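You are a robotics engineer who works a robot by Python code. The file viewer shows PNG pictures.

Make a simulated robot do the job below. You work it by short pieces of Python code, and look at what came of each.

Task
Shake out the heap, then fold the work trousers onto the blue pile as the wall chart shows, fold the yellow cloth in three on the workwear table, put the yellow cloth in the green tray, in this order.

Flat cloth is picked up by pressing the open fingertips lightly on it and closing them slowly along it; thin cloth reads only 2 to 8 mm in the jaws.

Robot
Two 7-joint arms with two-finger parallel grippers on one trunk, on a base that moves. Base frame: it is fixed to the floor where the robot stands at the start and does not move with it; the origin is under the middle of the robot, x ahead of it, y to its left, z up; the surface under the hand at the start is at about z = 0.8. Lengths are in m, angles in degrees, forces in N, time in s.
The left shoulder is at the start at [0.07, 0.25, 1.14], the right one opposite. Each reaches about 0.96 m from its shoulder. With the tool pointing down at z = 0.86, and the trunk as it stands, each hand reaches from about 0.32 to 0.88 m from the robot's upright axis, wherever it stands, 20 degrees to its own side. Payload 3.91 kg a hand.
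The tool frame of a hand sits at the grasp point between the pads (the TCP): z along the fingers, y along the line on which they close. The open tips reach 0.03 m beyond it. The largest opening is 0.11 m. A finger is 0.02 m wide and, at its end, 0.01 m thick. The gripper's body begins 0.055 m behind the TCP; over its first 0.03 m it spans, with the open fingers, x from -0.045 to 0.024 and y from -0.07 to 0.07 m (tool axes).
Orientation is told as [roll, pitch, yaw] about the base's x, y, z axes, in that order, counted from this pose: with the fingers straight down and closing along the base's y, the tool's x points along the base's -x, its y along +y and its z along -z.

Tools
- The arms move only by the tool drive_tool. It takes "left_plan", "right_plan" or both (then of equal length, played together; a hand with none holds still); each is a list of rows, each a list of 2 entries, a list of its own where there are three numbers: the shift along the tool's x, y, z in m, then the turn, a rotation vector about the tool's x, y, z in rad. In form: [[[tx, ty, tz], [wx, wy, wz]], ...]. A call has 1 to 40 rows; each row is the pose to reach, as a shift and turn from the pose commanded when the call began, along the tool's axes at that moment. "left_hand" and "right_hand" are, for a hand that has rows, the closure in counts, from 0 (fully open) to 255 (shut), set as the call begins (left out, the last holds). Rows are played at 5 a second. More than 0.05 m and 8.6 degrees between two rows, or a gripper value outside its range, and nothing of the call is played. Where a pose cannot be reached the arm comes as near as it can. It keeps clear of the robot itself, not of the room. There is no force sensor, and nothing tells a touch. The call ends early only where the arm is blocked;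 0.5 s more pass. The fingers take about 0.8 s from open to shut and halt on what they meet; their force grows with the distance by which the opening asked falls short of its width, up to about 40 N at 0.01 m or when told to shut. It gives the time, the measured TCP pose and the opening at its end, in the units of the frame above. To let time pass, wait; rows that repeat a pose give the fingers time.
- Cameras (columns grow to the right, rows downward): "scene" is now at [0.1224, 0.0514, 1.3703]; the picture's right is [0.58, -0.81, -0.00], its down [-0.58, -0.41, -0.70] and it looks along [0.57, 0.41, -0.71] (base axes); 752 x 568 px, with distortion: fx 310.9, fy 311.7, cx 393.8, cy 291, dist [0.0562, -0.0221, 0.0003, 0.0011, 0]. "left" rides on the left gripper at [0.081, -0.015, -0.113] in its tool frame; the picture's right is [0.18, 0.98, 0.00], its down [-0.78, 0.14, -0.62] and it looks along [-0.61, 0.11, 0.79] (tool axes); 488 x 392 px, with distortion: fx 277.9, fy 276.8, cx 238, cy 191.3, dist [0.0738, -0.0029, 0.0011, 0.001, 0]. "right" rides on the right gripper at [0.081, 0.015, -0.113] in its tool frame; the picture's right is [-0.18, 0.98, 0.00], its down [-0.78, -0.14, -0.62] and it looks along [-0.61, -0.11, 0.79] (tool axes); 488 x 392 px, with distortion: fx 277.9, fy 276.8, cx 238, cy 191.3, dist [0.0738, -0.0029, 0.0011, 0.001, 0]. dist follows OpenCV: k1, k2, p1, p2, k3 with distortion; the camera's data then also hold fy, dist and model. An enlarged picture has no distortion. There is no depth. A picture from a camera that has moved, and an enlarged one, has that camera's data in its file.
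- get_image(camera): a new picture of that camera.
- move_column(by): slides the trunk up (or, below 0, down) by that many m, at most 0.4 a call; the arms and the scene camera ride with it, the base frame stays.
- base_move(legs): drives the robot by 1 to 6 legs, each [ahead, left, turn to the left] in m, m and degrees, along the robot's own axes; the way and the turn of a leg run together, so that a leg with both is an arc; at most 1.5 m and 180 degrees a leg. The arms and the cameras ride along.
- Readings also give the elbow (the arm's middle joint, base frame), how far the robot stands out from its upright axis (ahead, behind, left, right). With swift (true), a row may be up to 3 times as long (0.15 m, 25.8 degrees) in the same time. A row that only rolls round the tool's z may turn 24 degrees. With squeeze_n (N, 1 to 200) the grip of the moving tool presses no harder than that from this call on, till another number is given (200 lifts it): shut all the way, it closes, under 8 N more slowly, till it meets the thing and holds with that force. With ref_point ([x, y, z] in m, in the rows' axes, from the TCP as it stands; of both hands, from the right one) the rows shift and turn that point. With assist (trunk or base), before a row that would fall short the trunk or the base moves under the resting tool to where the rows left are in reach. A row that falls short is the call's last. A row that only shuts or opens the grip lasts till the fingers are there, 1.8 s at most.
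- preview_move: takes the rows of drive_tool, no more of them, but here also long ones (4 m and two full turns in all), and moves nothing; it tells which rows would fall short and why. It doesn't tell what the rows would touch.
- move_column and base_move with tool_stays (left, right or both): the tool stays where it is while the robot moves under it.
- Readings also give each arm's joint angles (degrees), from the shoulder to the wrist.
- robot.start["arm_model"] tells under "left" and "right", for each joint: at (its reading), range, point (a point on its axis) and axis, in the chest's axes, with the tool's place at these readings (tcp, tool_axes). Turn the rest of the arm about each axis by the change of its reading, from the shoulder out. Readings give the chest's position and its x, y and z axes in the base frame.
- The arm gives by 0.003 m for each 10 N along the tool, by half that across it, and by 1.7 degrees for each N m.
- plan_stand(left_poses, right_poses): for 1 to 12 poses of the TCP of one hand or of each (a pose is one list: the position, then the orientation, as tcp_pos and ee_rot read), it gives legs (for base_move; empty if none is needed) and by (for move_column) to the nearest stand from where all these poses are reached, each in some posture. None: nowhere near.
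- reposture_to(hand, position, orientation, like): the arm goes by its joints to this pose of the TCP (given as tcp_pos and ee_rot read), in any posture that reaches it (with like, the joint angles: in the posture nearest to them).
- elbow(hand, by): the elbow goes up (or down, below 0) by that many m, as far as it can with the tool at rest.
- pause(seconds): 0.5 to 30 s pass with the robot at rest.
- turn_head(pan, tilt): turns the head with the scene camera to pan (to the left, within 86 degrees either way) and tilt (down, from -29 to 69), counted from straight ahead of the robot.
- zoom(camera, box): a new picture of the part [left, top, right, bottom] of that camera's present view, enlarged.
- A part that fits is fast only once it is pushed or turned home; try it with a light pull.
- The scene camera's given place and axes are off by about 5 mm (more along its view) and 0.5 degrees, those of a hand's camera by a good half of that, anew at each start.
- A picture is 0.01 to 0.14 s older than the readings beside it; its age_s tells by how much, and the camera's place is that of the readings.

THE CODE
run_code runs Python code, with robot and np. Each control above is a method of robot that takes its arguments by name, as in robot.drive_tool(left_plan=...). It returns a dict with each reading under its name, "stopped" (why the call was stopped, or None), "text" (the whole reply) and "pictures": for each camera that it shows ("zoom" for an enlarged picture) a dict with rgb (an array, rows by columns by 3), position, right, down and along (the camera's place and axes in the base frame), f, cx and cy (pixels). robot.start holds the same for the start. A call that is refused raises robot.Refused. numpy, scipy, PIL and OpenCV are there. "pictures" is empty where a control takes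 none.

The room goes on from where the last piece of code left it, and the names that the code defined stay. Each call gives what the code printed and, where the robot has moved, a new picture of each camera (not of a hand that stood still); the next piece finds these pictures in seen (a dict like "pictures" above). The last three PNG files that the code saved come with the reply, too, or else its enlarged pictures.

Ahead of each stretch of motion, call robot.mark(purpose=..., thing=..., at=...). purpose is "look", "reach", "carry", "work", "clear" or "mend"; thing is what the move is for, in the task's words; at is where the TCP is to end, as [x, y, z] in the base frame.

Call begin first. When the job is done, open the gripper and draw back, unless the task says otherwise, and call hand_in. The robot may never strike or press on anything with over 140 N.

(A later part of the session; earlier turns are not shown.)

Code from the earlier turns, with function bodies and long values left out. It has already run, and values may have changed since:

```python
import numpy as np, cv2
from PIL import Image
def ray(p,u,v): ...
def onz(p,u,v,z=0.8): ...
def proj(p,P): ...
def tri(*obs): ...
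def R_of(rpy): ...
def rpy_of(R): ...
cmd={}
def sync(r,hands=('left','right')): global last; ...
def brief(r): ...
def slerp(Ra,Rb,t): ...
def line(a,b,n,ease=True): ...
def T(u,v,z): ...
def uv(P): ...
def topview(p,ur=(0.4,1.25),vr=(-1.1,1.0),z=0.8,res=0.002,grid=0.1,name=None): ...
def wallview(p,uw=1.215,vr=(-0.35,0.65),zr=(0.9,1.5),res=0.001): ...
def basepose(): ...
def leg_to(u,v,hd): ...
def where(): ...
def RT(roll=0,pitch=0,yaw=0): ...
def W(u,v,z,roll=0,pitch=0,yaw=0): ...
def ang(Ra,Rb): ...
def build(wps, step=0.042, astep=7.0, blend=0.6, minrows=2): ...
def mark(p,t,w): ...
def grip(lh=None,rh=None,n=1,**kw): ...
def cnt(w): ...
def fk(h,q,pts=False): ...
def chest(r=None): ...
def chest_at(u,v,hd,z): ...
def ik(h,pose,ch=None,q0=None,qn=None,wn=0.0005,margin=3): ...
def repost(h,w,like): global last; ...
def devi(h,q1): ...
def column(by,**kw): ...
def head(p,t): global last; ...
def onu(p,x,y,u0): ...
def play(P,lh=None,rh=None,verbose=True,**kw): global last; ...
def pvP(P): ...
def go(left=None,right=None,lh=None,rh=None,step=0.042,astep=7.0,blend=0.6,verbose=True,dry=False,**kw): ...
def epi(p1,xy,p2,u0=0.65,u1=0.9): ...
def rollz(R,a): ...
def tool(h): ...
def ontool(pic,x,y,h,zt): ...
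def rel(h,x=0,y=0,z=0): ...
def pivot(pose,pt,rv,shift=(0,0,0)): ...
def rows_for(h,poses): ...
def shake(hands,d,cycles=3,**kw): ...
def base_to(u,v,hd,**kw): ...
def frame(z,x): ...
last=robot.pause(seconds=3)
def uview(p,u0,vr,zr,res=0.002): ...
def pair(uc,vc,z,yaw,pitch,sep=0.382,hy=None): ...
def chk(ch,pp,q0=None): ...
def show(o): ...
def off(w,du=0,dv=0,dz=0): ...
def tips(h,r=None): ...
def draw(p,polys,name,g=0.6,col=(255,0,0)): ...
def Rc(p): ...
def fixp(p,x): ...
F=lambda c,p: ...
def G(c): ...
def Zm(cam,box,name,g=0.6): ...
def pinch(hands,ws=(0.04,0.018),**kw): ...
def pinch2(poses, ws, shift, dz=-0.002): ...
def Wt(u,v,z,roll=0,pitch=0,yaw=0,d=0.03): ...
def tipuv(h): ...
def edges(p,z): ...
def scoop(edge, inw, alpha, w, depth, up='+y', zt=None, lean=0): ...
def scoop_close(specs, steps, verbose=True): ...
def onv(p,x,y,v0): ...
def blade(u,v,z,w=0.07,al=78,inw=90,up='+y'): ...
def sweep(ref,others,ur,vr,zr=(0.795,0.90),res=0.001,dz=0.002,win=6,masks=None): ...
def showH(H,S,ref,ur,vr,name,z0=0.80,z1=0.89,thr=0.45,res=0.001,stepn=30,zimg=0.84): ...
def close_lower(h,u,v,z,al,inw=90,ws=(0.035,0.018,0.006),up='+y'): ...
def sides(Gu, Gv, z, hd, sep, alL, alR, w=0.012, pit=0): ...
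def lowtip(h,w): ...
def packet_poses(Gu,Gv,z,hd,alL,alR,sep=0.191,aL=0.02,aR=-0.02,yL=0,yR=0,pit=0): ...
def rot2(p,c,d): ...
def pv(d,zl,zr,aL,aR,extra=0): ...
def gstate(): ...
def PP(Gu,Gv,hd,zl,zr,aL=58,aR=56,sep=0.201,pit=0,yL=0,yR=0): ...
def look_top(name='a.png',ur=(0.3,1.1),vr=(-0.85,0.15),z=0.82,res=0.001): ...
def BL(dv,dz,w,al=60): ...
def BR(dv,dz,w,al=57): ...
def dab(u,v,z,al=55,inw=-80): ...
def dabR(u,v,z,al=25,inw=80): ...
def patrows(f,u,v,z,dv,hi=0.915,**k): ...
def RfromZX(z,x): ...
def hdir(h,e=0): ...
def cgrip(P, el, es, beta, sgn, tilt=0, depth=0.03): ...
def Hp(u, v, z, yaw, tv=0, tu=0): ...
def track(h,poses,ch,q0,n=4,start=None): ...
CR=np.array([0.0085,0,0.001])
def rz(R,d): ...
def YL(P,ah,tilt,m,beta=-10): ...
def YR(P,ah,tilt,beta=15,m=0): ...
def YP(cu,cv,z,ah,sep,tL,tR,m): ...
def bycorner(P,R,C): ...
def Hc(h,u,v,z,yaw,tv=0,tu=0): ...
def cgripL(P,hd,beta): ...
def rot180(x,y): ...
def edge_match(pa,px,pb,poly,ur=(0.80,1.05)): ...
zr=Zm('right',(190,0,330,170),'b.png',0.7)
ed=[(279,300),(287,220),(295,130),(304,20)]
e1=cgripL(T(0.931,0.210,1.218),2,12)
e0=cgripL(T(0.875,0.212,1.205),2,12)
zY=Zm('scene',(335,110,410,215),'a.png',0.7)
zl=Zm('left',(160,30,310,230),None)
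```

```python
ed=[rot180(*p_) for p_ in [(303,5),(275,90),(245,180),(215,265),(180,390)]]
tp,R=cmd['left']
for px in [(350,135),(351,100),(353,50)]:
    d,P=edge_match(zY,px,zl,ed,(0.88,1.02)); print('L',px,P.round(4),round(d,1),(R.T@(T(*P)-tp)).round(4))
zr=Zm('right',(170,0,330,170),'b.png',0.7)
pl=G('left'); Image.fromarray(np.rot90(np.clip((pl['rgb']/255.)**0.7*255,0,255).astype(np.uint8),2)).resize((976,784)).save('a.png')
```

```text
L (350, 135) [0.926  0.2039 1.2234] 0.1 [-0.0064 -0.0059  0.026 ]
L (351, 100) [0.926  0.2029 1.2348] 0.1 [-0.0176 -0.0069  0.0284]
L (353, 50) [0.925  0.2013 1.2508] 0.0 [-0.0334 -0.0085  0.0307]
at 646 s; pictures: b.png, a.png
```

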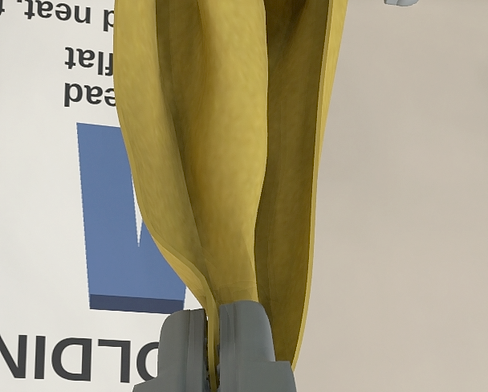

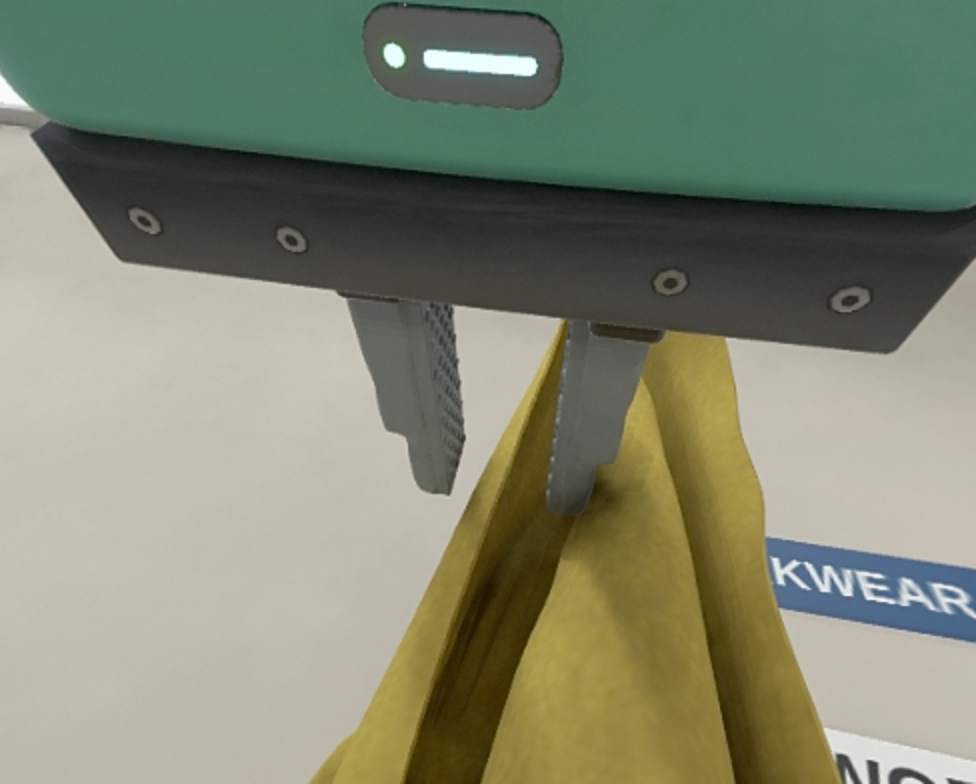

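```python
e2=cgripL(T(0.932,0.218,1.216),2,12); e3=cgripL(T(0.942,0.219,1.205),2,12)
play({'left':line(cmd['left'],e2,3,False)+line(e2,e3,3,False)+[e3,e3]})
zY=Zm('scene',(335,110,410,215),'a.png',0.7); zl=Zm('left',(160,30,310,230),None)
Image.fromarray(np.rot90(np.clip((zl['rgb']/255.)**0.7*255,0,255).astype(np.uint8),2)).save('b.png')
```

```text
base uv [0.1048 0.1534] hd 0.1 chest z 1.1298
  left uvz [0.9122 0.2163 1.1997] rpy(table) [-179.7  -77.9 -178.5] w 0.0259 q [108.6, 20.2, -111.4, 88.6, -0.8, -69.5, 110.0]
  right uvz [0.8935 0.1704 1.354 ] rpy(table) [-11.4 -45.6  25.6] w 0.0019 q [110.2, 0.5, -61.4, 48.4, 57.5, -86.8, 22.6]
  err {'left': [-0.0005, -0.0017, 0.0009]} t 650.9
at 652 s; pictures: scene, left, a.png, b.png
```

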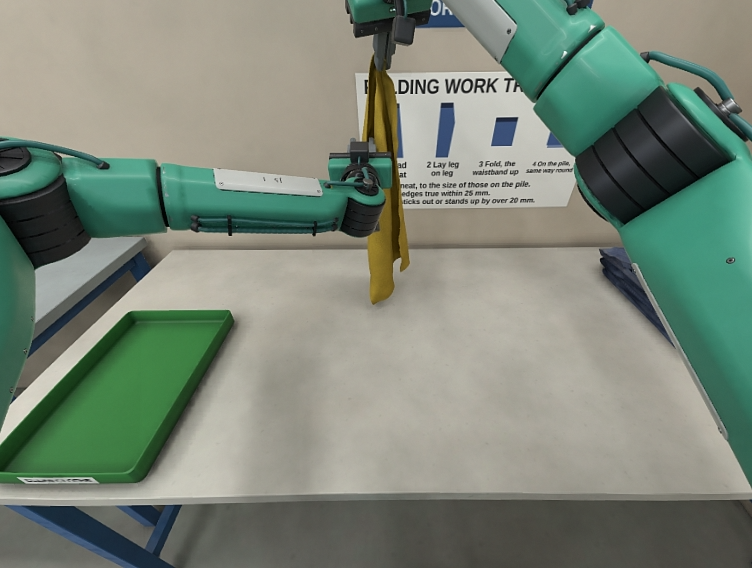

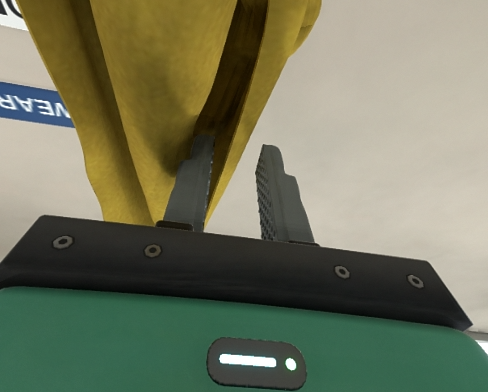

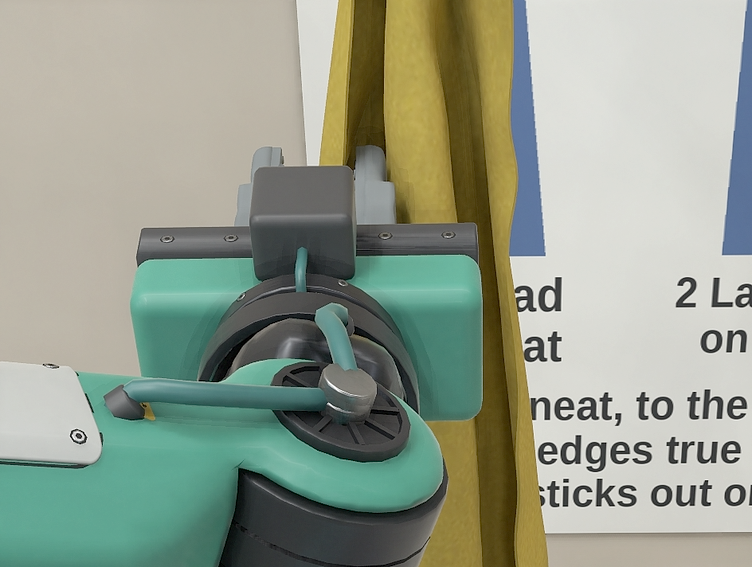

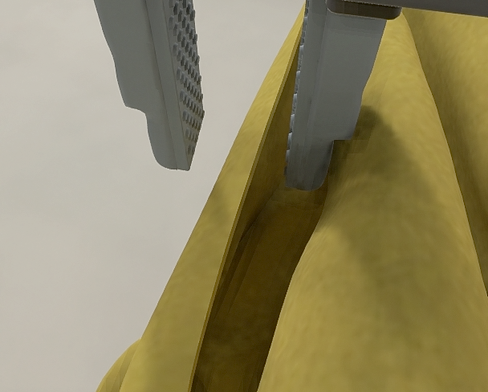

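```python
ed=[rot180(*p_) for p_ in [(304,5),(276,90),(247,180),(220,265),(190,390)]]
tp,R=cmd['left']
for px in [(344,160),(346,110),(349,50)]:
    d,P=edge_match(zY,px,zl,ed,(0.88,1.02)); print('L',px,P.round(4),round(d,1),(R.T@(T(*P)-tp)).round(4))
pl=G('left')
for px in [(243,100),(253,60),(266,5)]:
    print(px,[onv(pl,*px,v_).round(3) for v_ in (0.205,0.21,0.215)])
```

```text
L (344, 160) [0.897  0.2046 1.2207] 2.7 [-0.0248 -0.0129 -0.0112]
L (346, 110) [0.906  0.2036 1.2346] 7.4 [-0.0366 -0.0141  0.0004]
L (349, 50) [0.916  0.2023 1.2514] 12.6 [-0.0509 -0.0158  0.0137]
(243, 100) [array([0.852, 0.205, 1.117]), array([0.891, 0.21 , 1.141]), array([0.929, 0.215, 1.165])]
(253, 60) [array([0.851, 0.205, 1.112]), array([0.888, 0.21 , 1.129]), array([0.926, 0.215, 1.146])]
(266, 5) [array([0.85 , 0.205, 1.106]), array([0.887, 0.21 , 1.117]), array([0.923, 0.215, 1.127])]
at 652 s; pictures: none, as the robot has not moved
```

```python
e4=cgripL(T(0.940,0.219,1.165),3,15); e5=cgripL(T(0.938,0.222,1.132),4,18)
play({'left':line(e3,e4,4,False)+line(e4,e5,4,False)+[e5]},lh=cnt(0.018))
zY=Zm('scene',(335,140,410,235),'a.png',0.7); zl=Zm('left',(160,30,310,230),None)
Image.fromarray(np.rot90(np.clip((zl['rgb']/255.)**0.7*255,0,255).astype(np.uint8),2)).save('b.png')
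```

```text
base uv [0.1048 0.1534] hd 0.1 chest z 1.1321
  left uvz [0.9086 0.2163 1.1241] rpy(table) [-179.5  -72.  -176.5] w 0.0177 q [100.6, 18.3, -114.7, 87.3, -13.3, -77.9, 116.8]
  right uvz [0.8934 0.1707 1.354 ] rpy(table) [-11.5 -45.5  25.7] w 0.0019 q [110.0, 0.6, -61.4, 48.8, 57.5, -86.8, 22.8]
  err {'left': [-0.0009, -0.0037, 0.0014]} t 654.4
at 656 s; pictures: scene, left, a.png, b.png
```

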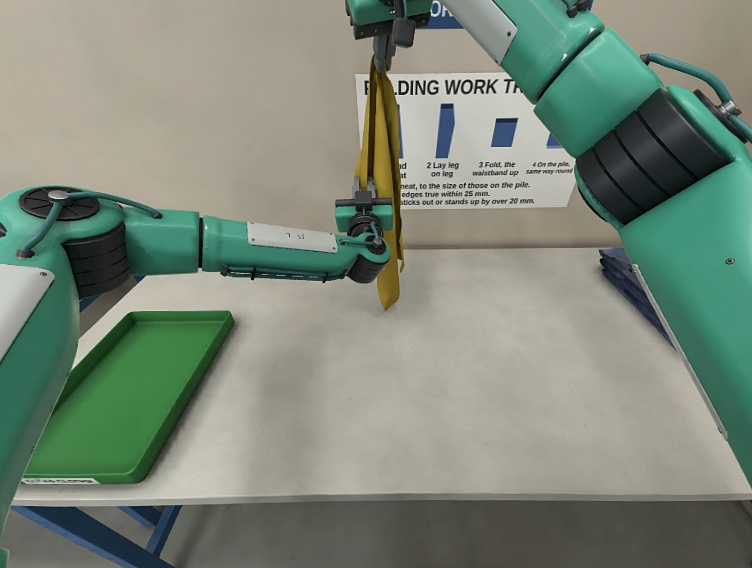

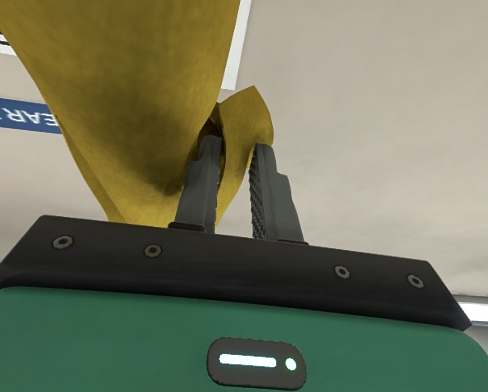

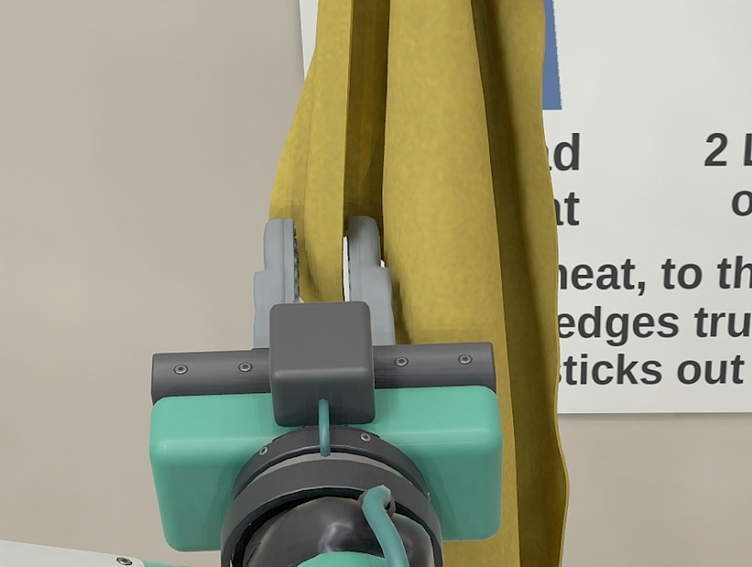

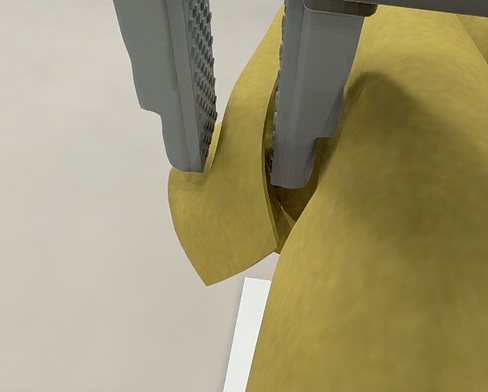

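```python
tp,R=cmd['left']
for z_ in (1.098,1.102,1.106,1.11):
    X=onz(zl,*rot180(278,247),z_); X2=onz(zl,*rot180(207,286),z_); print(z_,uv(X).round(4),(R.T@(X-tp)).round(4),np.linalg.norm(uv(X)-[0.89,0.17,1.345]).round(4),'| kink',uv(X2).round(4))
print(np.linalg.norm(np.array([0.9097,0.2085,1.0997])-[0.89,0.17,1.345]))
print(proj(zY,np.array([onz(zl,*rot180(278,247),1.102)])))
```

```text
1.098 [0.9331 0.2049 1.098 ] [ 0.0304 -0.0168  0.0137] 0.2531 | kink [0.9518 0.2228 1.098 ]
1.102 [0.938  0.2052 1.102 ] [ 0.0282 -0.0168  0.0196] 0.2502 | kink [0.9575 0.224  1.102 ]
1.106 [0.9429 0.2055 1.106 ] [ 0.0259 -0.0168  0.0255] 0.2473 | kink [0.9633 0.2251 1.106 ]
1.11 [0.9478 0.2059 1.11  ] [ 0.0236 -0.0168  0.0314] 0.2446 | kink [0.9691 0.2263 1.11  ]
0.24908317887806078
[[364.2579 323.5361]]
at 656 s; pictures: none, as the robot has not moved
```

```python
e6=cgripL(T(0.946,0.220,1.123),4,18)
play({'left':line(e5,e6,3,False)},verbose=False); grip(lh=255)
zY=Zm('scene',(335,140,410,235),'a.png',0.7); zl=Zm('left',(160,50,310,210),None)
Image.fromarray(np.rot90(np.clip((zl['rgb']/255.)**0.7*255,0,255).astype(np.uint8),2)).save('b.png')
```

```text
base uv [0.1048 0.1534] hd 0.1 chest z 1.1321
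  left uvz [0.9151 0.2172 1.1153] rpy(table) [ 178.9  -72.  -174.9] w 0.0018 q [99.4, 17.6, -114.7, 85.3, -14.2, -76.9, 117.0]
  right uvz [0.8936 0.1706 1.3539] rpy(table) [-11.5 -45.5  25.7] w 0.0019 q [110.0, 0.6, -61.4, 48.8, 57.5, -86.8, 22.8]
  err {'left': [-0.0025, -0.0008, 0.0016]} t 658.2
at 660 s; pictures: scene, left, a.png, b.png
```

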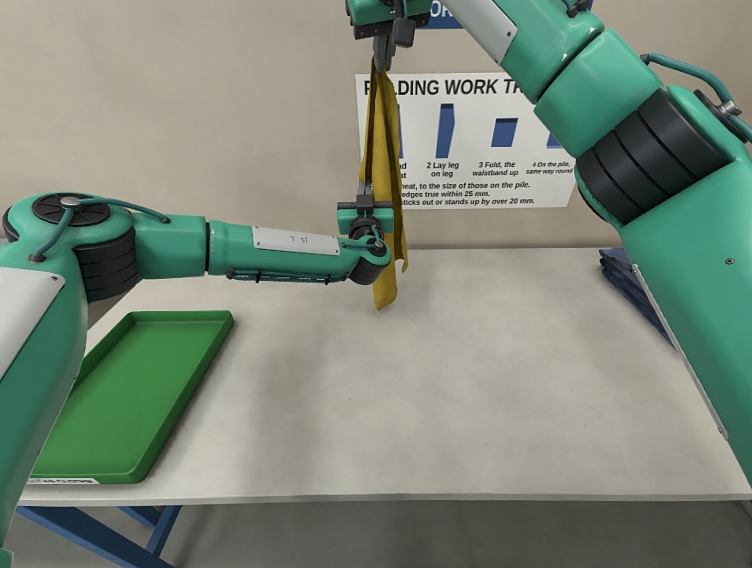

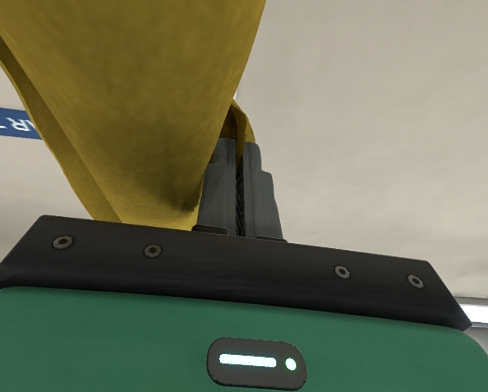

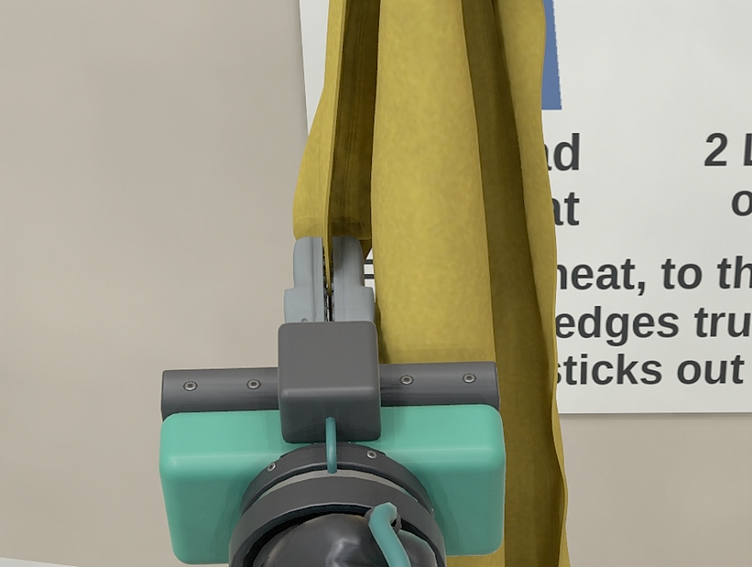

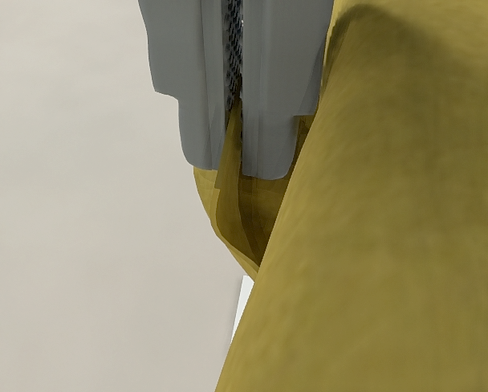

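```python
CL=np.array([0.012,0,0.012])
sL,sR=cmd['left'],cmd['right']; cl=uv(sL[0]+sL[1]@CL); cr=uv(sR[0]+sR[1]@CR); print(cl,cr,np.linalg.norm(cl-cr))
eL=YL(T(0.95,0.275,1.28),0,62,0,15); eR=YR(T(0.95,0.03,1.28),0,62,15)
print(ang(sL[1],eL[1]),ang(sR[1],eR[1]))
PL=[];PR=[]
for f in (0.2,0.4,0.6,0.8,1):
    r_=cr+(np.array([0.95,0.03,1.28])-cr)*f
    d0=(cl-cr)/np.linalg.norm(cl-cr); d=d0*(1-f)+np.array([0,1,0])*f; d/=np.linalg.norm(d)
    PL.append(bycorner(r_+d*(0.243-0.008*np.sin(np.pi*f)),slerp(sL[1],eL[1],f),CL)); PR.append(bycorner(r_,slerp(sR[1],eR[1],f),CR))
for o in track('left',PL,chest(),last['left_joint angles'],2,sL): print('L',show([o]),o[3])
for o in track('right',PR,chest(),last['right_joint angles'],2,sR): print('R',show([o]),o[3])
mark('work','yellow cloth',PL[-1])
go(left=PL,right=PR,step=0.03,astep=6)
zY=Zm('scene',(250,40,520,380),'a.png',0.8)
```

```text
[0.9326 0.2191 1.106 ] [0.89  0.17  1.345] 0.24765498492859986
94.99329932358903 76.88312970263786
L [106, 22, -121, 88, -12, -63, 107] e0.000/0 [0.54 0.54 1.23]
L [116, 25, -129, 90, -6, -47, 95] e0.000/0 [0.52 0.56 1.29]
L [130, 22, -140, 88, 4, -29, 83] e0.000/0 [0.48 0.54 1.36]
L [137, 19, -144, 82, 46, -13, 34] e0.000/0 [0.45 0.52 1.4 ]
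L [133, 20, -128, 71, 97, -30, -40] e0.000/0 [0.47 0.52 1.38]
R [108, 5, -64, 54, 56, -83, 10] e0.000/0 [ 0.56 -0.11  1.26]
R [106, 10, -66, 60, 56, -78, -4] e0.000/0 [ 0.56 -0.15  1.25]
R [104, 15, -68, 64, 56, -72, -18] e0.000/0 [ 0.56 -0.18  1.23]
R [102, 20, -70, 68, 57, -66, -33] e0.000/0 [ 0.55 -0.21  1.22]
R [101, 24, -71, 69, 60, -60, -50] e0.000/0 [ 0.54 -0.24  1.21]
base uv [0.1048 0.1534] hd 0.1 chest z 1.1302
  left uvz [0.9356 0.2642 1.2876] rpy(table) [  63.    -7.1 -103.2] w 0.0018 q [135.6, 17.9, -133.2, 72.3, 100.8, -27.2, -39.4]
  right uvz [0.9438 0.0354 1.2816] rpy(table) [-63.1  -7.3 103.1] w 0.0019 q [100.6, 24.4, -69.5, 70.3, 59.2, -60.9, -50.0]
  err {'left': [-0.0015, -0.0004, 0.0007], 'right': [-0.0034, -0.0026, 0.0001]} t 664.2
at 665 s; pictures: scene, right, left, a.png
```

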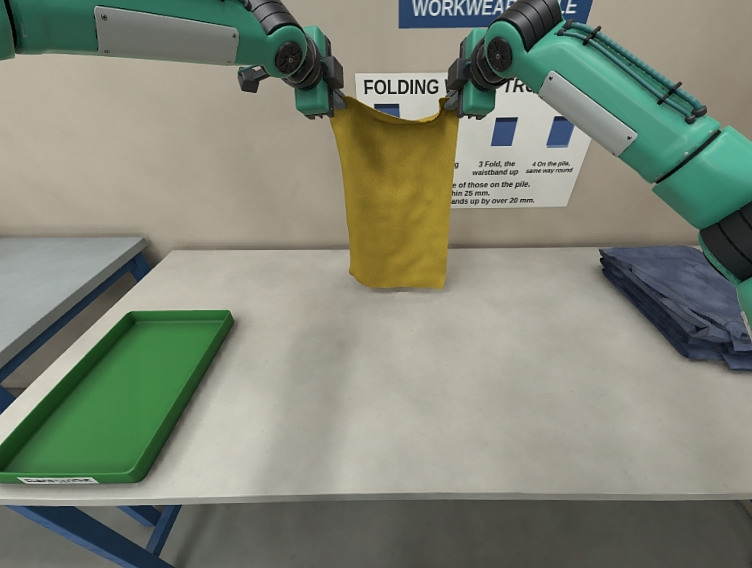

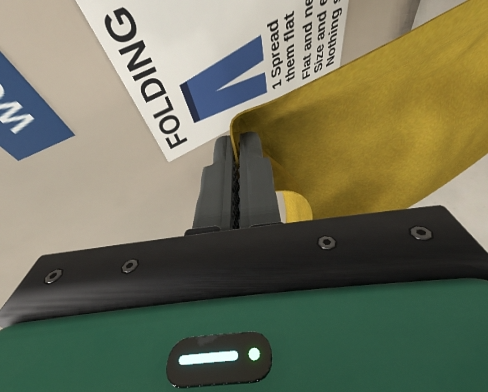

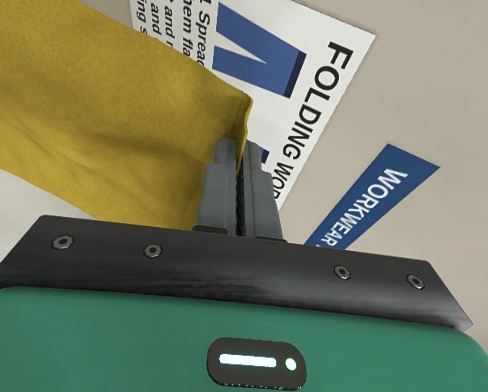

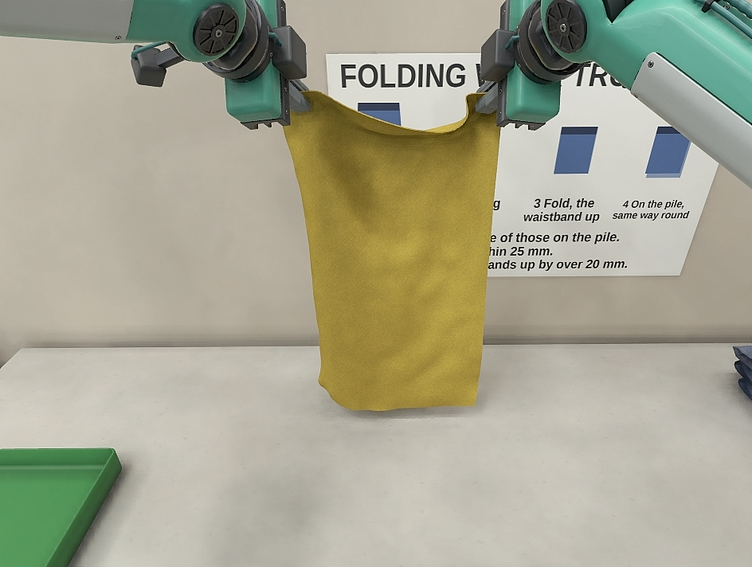

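```python
zY=Zm('scene',(315,75,475,310),'a.png',0.8); zT=Zm('scene',(325,80,465,140),'b.png',0.8)
pY=G('scene')
for px in [(349,273),(369,288),(444,288)]: print(px,[onu(pY,*px,u_).round(3) for u_ in (0.94,0.97)])
```

```text
(349, 273) [array([0.94 , 0.274, 0.884]), array([0.97 , 0.279, 0.863])]
(369, 288) [array([0.94 , 0.223, 0.833]), array([0.97 , 0.226, 0.81 ])]
(444, 288) [array([0.94 , 0.012, 0.831]), array([0.97 , 0.006, 0.808])]
at 666 s; pictures: a.png, b.png
```

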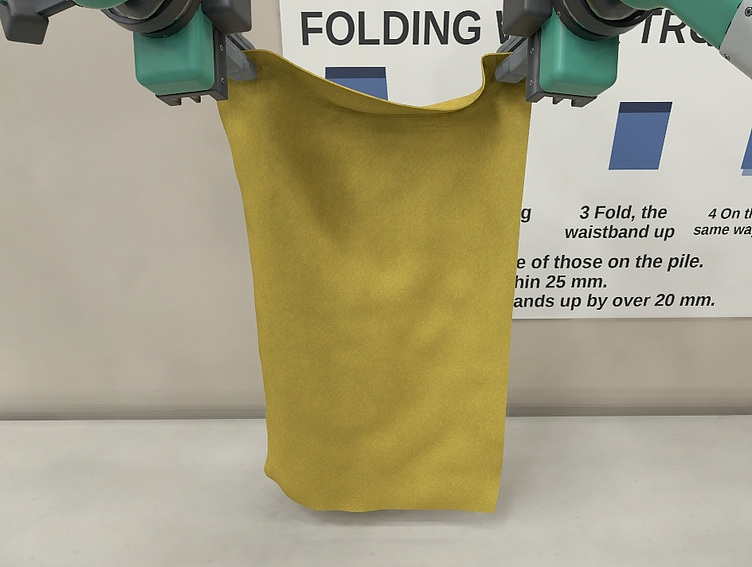

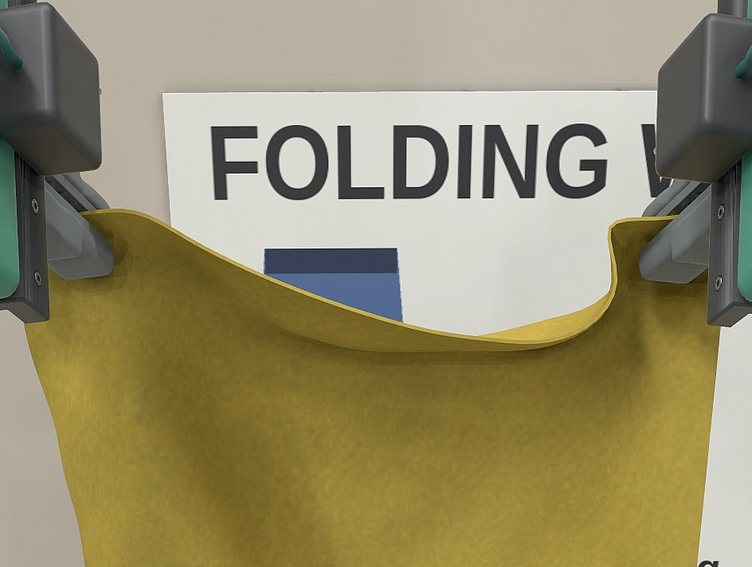

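```python
def YY(u,z,sep,tilt,vc=0.152,b=15,ah=0):
    c=T(u,vc,z); t=hdir(ah-90); return YL(c-t*sep/2,ah,tilt,0,b),YR(c+t*sep/2,ah,tilt,b)
s=YY(0.95,1.29,0.283,60)
go(left=[s[0]],right=[s[1]],step=0.012)
zY=Zm('scene',(305,75,485,310),'a.png',0.8); zT=Zm('scene',(315,75,475,135),'b.png',0.8)
```

```text
base uv [0.1048 0.1534] hd 0.1 chest z 1.1299
  left uvz [0.9349 0.2821 1.2966] rpy(table) [  61.    -7.5 -103.5] w 0.0018 q [132.4, 22.0, -125.0, 70.2, 101.2, -34.0, -46.8]
  right uvz [0.9442 0.0183 1.2934] rpy(table) [-61.2  -7.7 103.2] w 0.0019 q [101.6, 25.0, -68.4, 68.3, 62.8, -62.7, -53.7]
  err {'left': [-0.0023, -0.0029, -0.0007], 'right': [-0.0031, -0.0001, 0.0018]} t 667.0
at 669 s; pictures: scene, right, left, a.png, b.png
```

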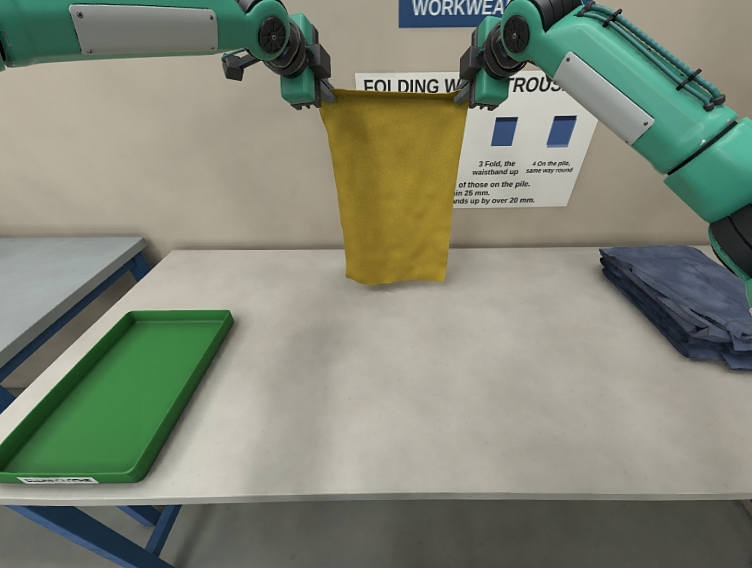

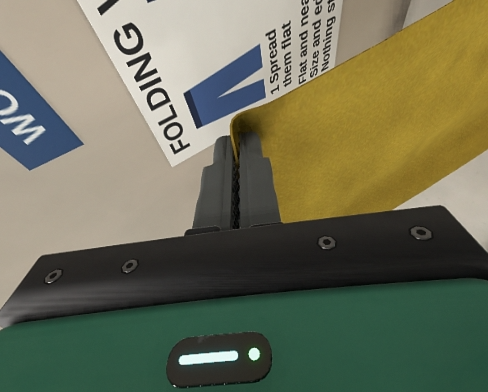

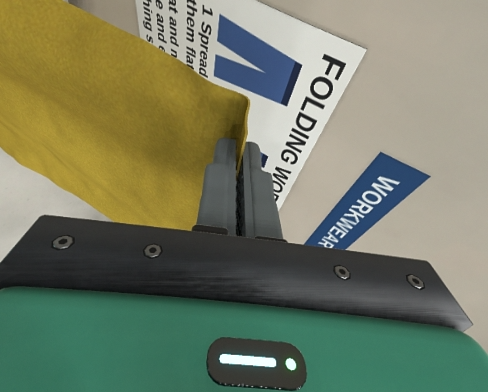

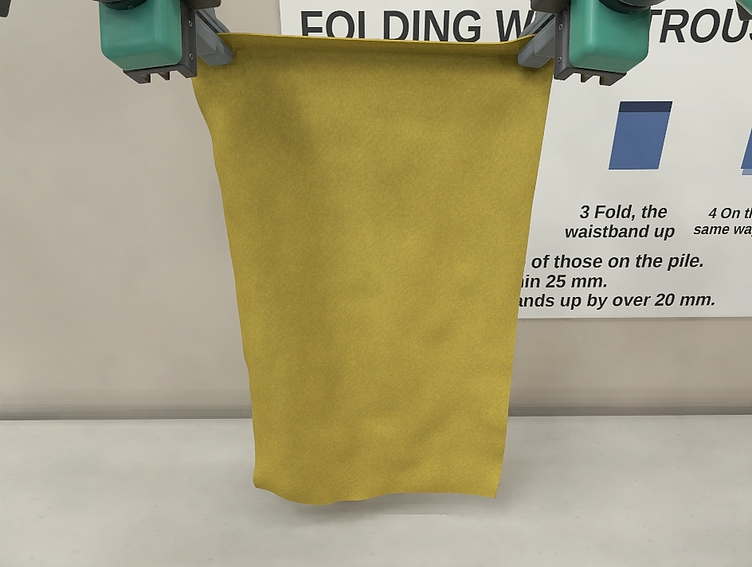

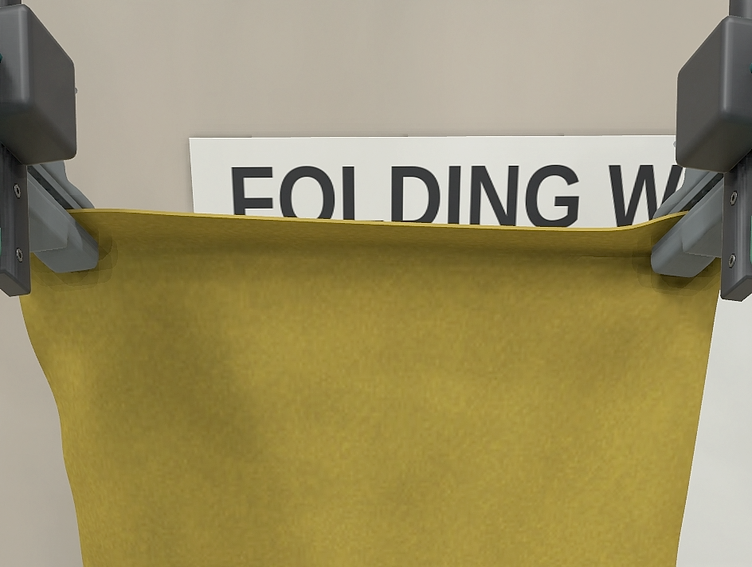

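```python
S=0.279
seq=[YY(0.945,1.262,S,57),YY(0.89,1.19,S,48),YY(0.79,1.085,S,35),YY(0.67,0.985,S,20),YY(0.565,0.915,S,8)]
fold=[YY(0.64,0.93,S,0),YY(0.72,0.885,S,-10),YY(0.775,0.835,S,-22),YY(0.785,0.822,S,-30)]
for o in track('left',[s[0] for s in seq+fold],chest(),last['left_joint angles'],3,cmd['left']): print('L',show([o]),o[3])
for o in track('right',[s[1] for s in seq+fold],chest(),last['right_joint angles'],3,cmd['right']): print('R',show([o]),o[3])
go(left=[s[0] for s in seq],right=[s[1] for s in seq],step=0.03,dry=True)
```

```text
L [131, 22, -125, 71, 102, -35, -47] e0.000/0 [0.47 0.54 1.37]
L [133, 26, -129, 84, 102, -36, -40] e0.000/0 [0.46 0.56 1.37]
L [135, 30, -134, 102, 100, -37, -29] e0.000/0 [0.44 0.59 1.37]
L [134, 33, -138, 118, 100, -36, -19] e0.000/0 [0.44 0.61 1.36]
L [131, 33, -142, 129, 98, -34, -10] e0.000/0 [0.45 0.61 1.34]
L [122, 34, -132, 112, 118, -48, -33] e0.000/0 [0.47 0.61 1.3 ]
L [109, 28, -127, 88, 130, -60, -48] e0.000/0 [0.52 0.58 1.24]
L [96, 19, -124, 61, 138, -76, -60] e0.000/0 [0.56 0.51 1.16]
L [91, 14, -123, 47, 142, -88, -64] e0.000/0 [0.57 0.48 1.13]
R [100, 25, -69, 69, 63, -64, -53] e0.000/0 [ 0.54 -0.25  1.2 ]
R [96, 31, -70, 82, 66, -70, -45] e0.000/0 [ 0.53 -0.29  1.17]
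R [89, 38, -72, 101, 70, -76, -33] e0.000/0 [ 0.5  -0.33  1.13]
R [82, 45, -75, 117, 75, -80, -21] e0.000/0 [ 0.47 -0.37  1.09]
R [75, 48, -79, 129, 78, -80, -12] e0.000/0 [ 0.45 -0.39  1.06]
R [78, 43, -77, 111, 89, -84, -23] e0.000/0 [ 0.48 -0.36  1.07]
R [76, 34, -78, 88, 95, -88, -37] e0.000/0 [ 0.51 -0.31  1.05]
R [74, 23, -79, 61, 100, -95, -49] e0.000/0 [ 0.54 -0.24  1.03]
R [74, 17, -80, 48, 103, -102, -54] e0.000/0 [ 0.55 -0.2   1.03]
every row is in reach
at 669 s; pictures: scene
```

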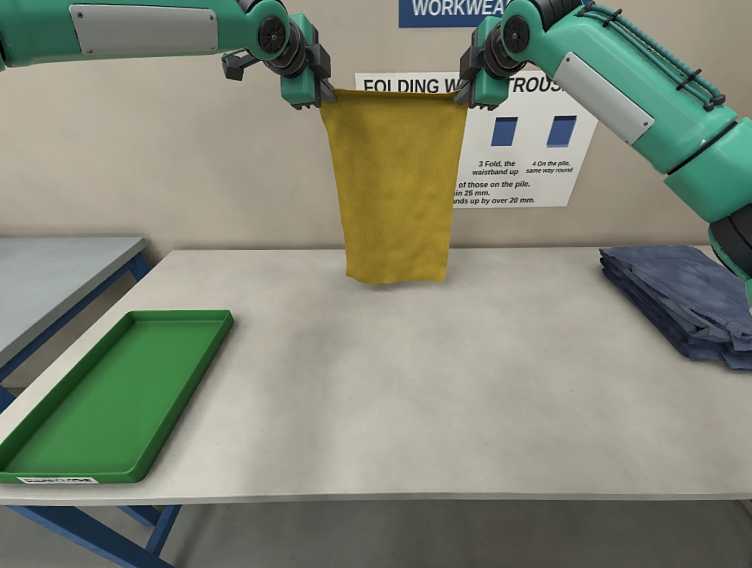

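```python
mark('work','yellow cloth',seq[-1][1])
go(left=[s[0] for s in seq],right=[s[1] for s in seq],step=0.03)
head(0,55)
pY=look_top('a.png',ur=(0.45,1.05),vr=(-0.1,0.42),z=0.802,res=0.0008)
zY=Zm('scene',(280,170,520,380),'b.png',0.8)
```

```text
base uv [0.1048 0.1534] hd 0.1 chest z 1.1293
  left uvz [0.5617 0.2813 0.9298] rpy(table) [  8.5 -14.9 -92.3] w 0.0018 q [118.8, 42.0, -125.9, 130.0, 90.0, -48.6, -7.3]
  right uvz [0.5607 0.0193 0.9153] rpy(table) [ -8.2 -15.3  92. ] w 0.0019 q [75.3, 49.6, -78.7, 129.8, 77.9, -79.3, -12.0]
  err {'left': [-0.0013, -0.0017, 0.0002], 'right': [-0.0039, -0.0011, -0.0028]} t 673.5
at 675 s; pictures: scene, right, left, a.png, b.png
```

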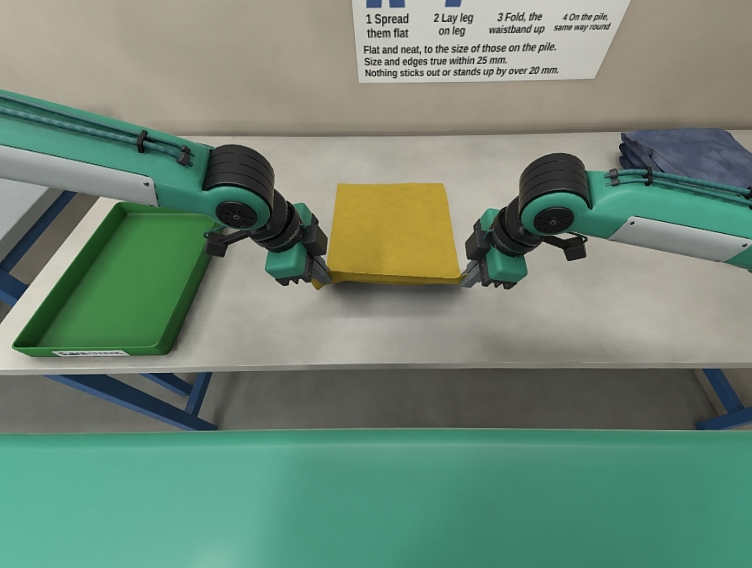

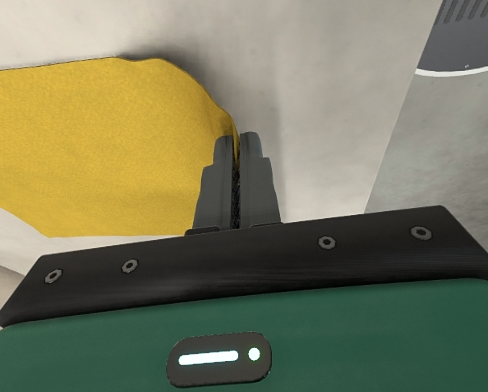

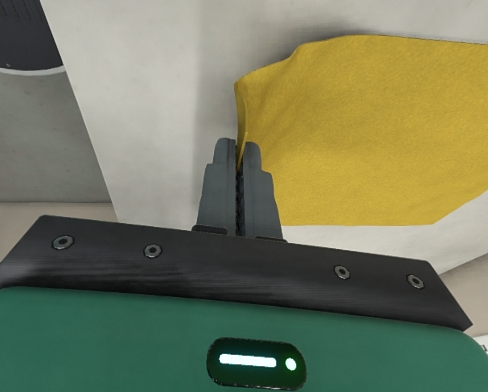

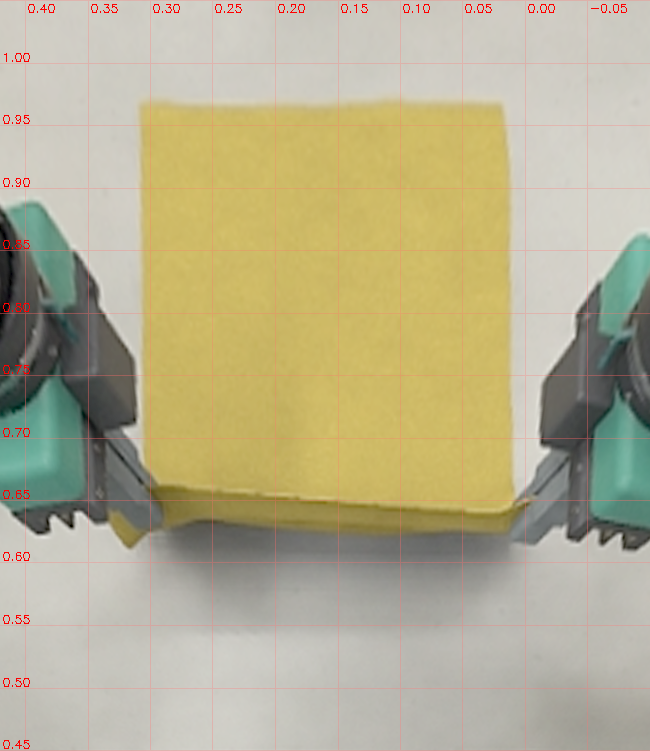

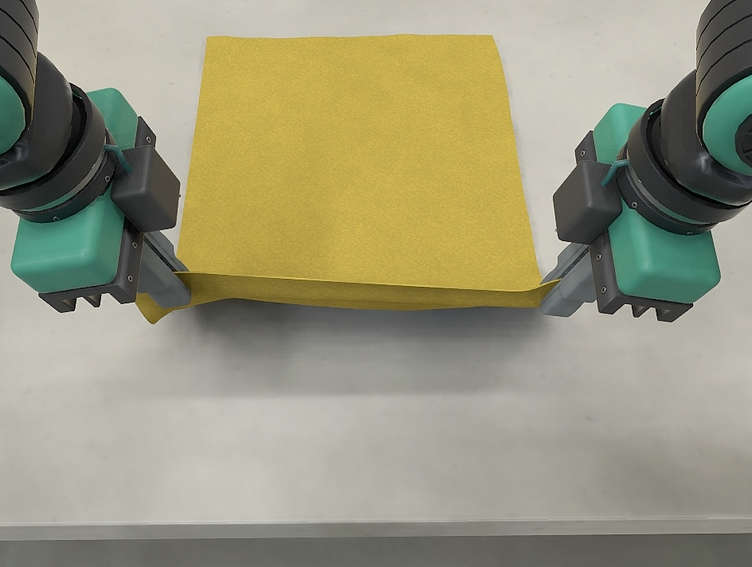

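```python
pr=G('right'); pl=G('left')
zr=Zm('right',(110,40,280,190),'a.png',0.8); zl=Zm('left',(200,20,390,190),'b.png',0.8); zY=Zm('scene',(295,245,365,305),'c.png',0.8)
for nm,p_,pts,v_ in [('R',pr,[(235,165),(237,140),(230,113),(210,97),(187,72),(163,60),(118,58),(60,64),(0,70)],0.011),('L',pl,[(240,168),(237,130),(235,84),(262,68),(290,57),(300,45),(345,36),(400,36),(485,42)],0.306)]:
    Q=np.array([onv(p_,*px,v_) for px in pts]); print(nm,Q.round(3).tolist())
print(uv(cmd['left'][0]+cmd['left'][1]@CL),uv(cmd['right'][0]+cmd['right'][1]@CR))
```

```text
R [[0.561, 0.011, 0.914], [0.562, 0.011, 0.897], [0.568, 0.011, 0.875], [0.582, 0.011, 0.858], [0.602, 0.011, 0.829], [0.624, 0.011, 0.81], [0.663, 0.011, 0.8], [0.713, 0.011, 0.8], [0.766, 0.011, 0.801]]
L [[0.558, 0.306, 0.942], [0.559, 0.306, 0.919], [0.561, 0.306, 0.884], [0.578, 0.306, 0.866], [0.598, 0.306, 0.851], [0.608, 0.306, 0.834], [0.647, 0.306, 0.814], [0.695, 0.306, 0.803], [0.772, 0.306, 0.799]]
[0.565  0.2915 0.915 ] [0.565  0.0125 0.915 ]
at 675 s; pictures: a.png, b.png, c.png
```

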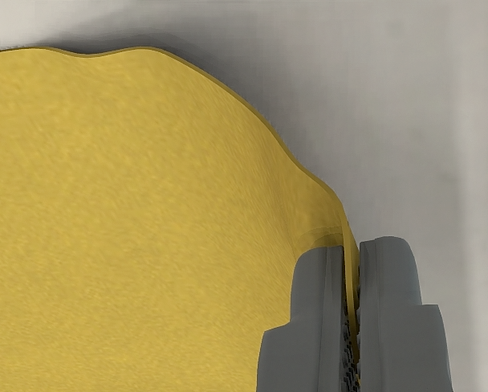

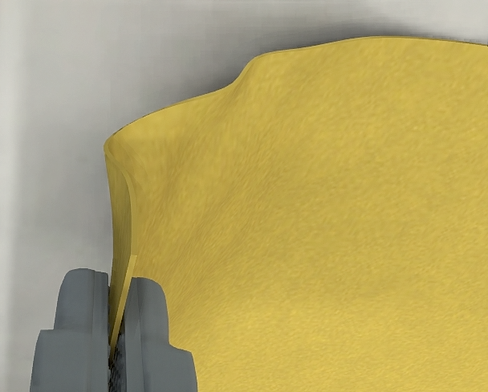

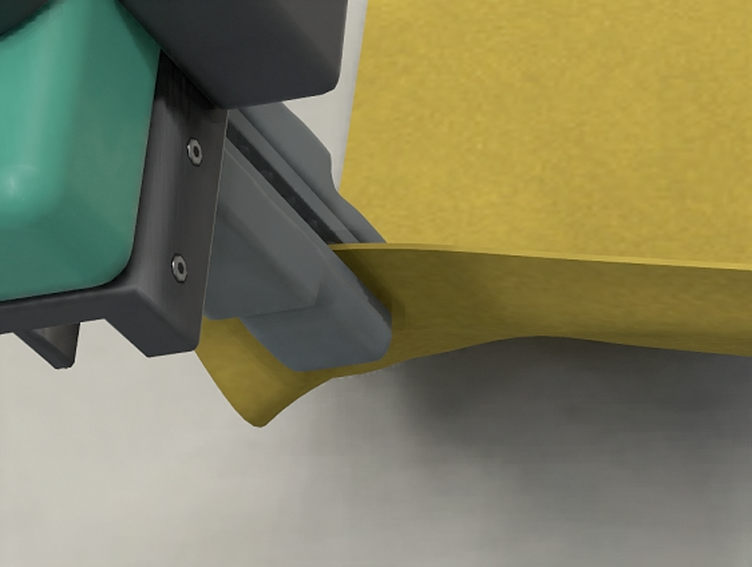

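```python
CL=np.array([0.012,0,0.004])
fold=[YY(0.62,0.933,S,0),YY(0.69,0.932,S,-10),YY(0.75,0.897,S,-20),YY(0.78,0.857,S,-28),YY(0.786,0.838,S,-32)]
mark('work','yellow cloth',fold[-1][1])
go(left=[s[0] for s in fold],right=[s[1] for s in fold],step=0.022,astep=5)
pY=look_top('a.png',ur=(0.55,1.05),vr=(-0.1,0.42),z=0.805,res=0.0008)
zY=Zm('scene',(290,170,500,340),'b.png',0.8)
```

```text
base uv [0.1048 0.1534] hd 0.1 chest z 1.132
  left uvz [0.7896 0.2794 0.8441] rpy(table) [-32.6 -12.9 -82.1] w 0.0018 q [89.0, 15.4, -114.1, 48.2, 134.7, -91.2, -59.7]
  right uvz [0.7872 0.0191 0.842 ] rpy(table) [ 32.7 -12.8  81.9] w 0.0019 q [75.5, 17.6, -79.9, 48.7, 105.5, -103.3, -53.3]
  err {'left': [-0.0, -0.0015, 0.0002], 'right': [-0.0004, -0.0014, 0.0013]} t 678.3
at 679 s; pictures: scene, right, left, a.png, b.png
```

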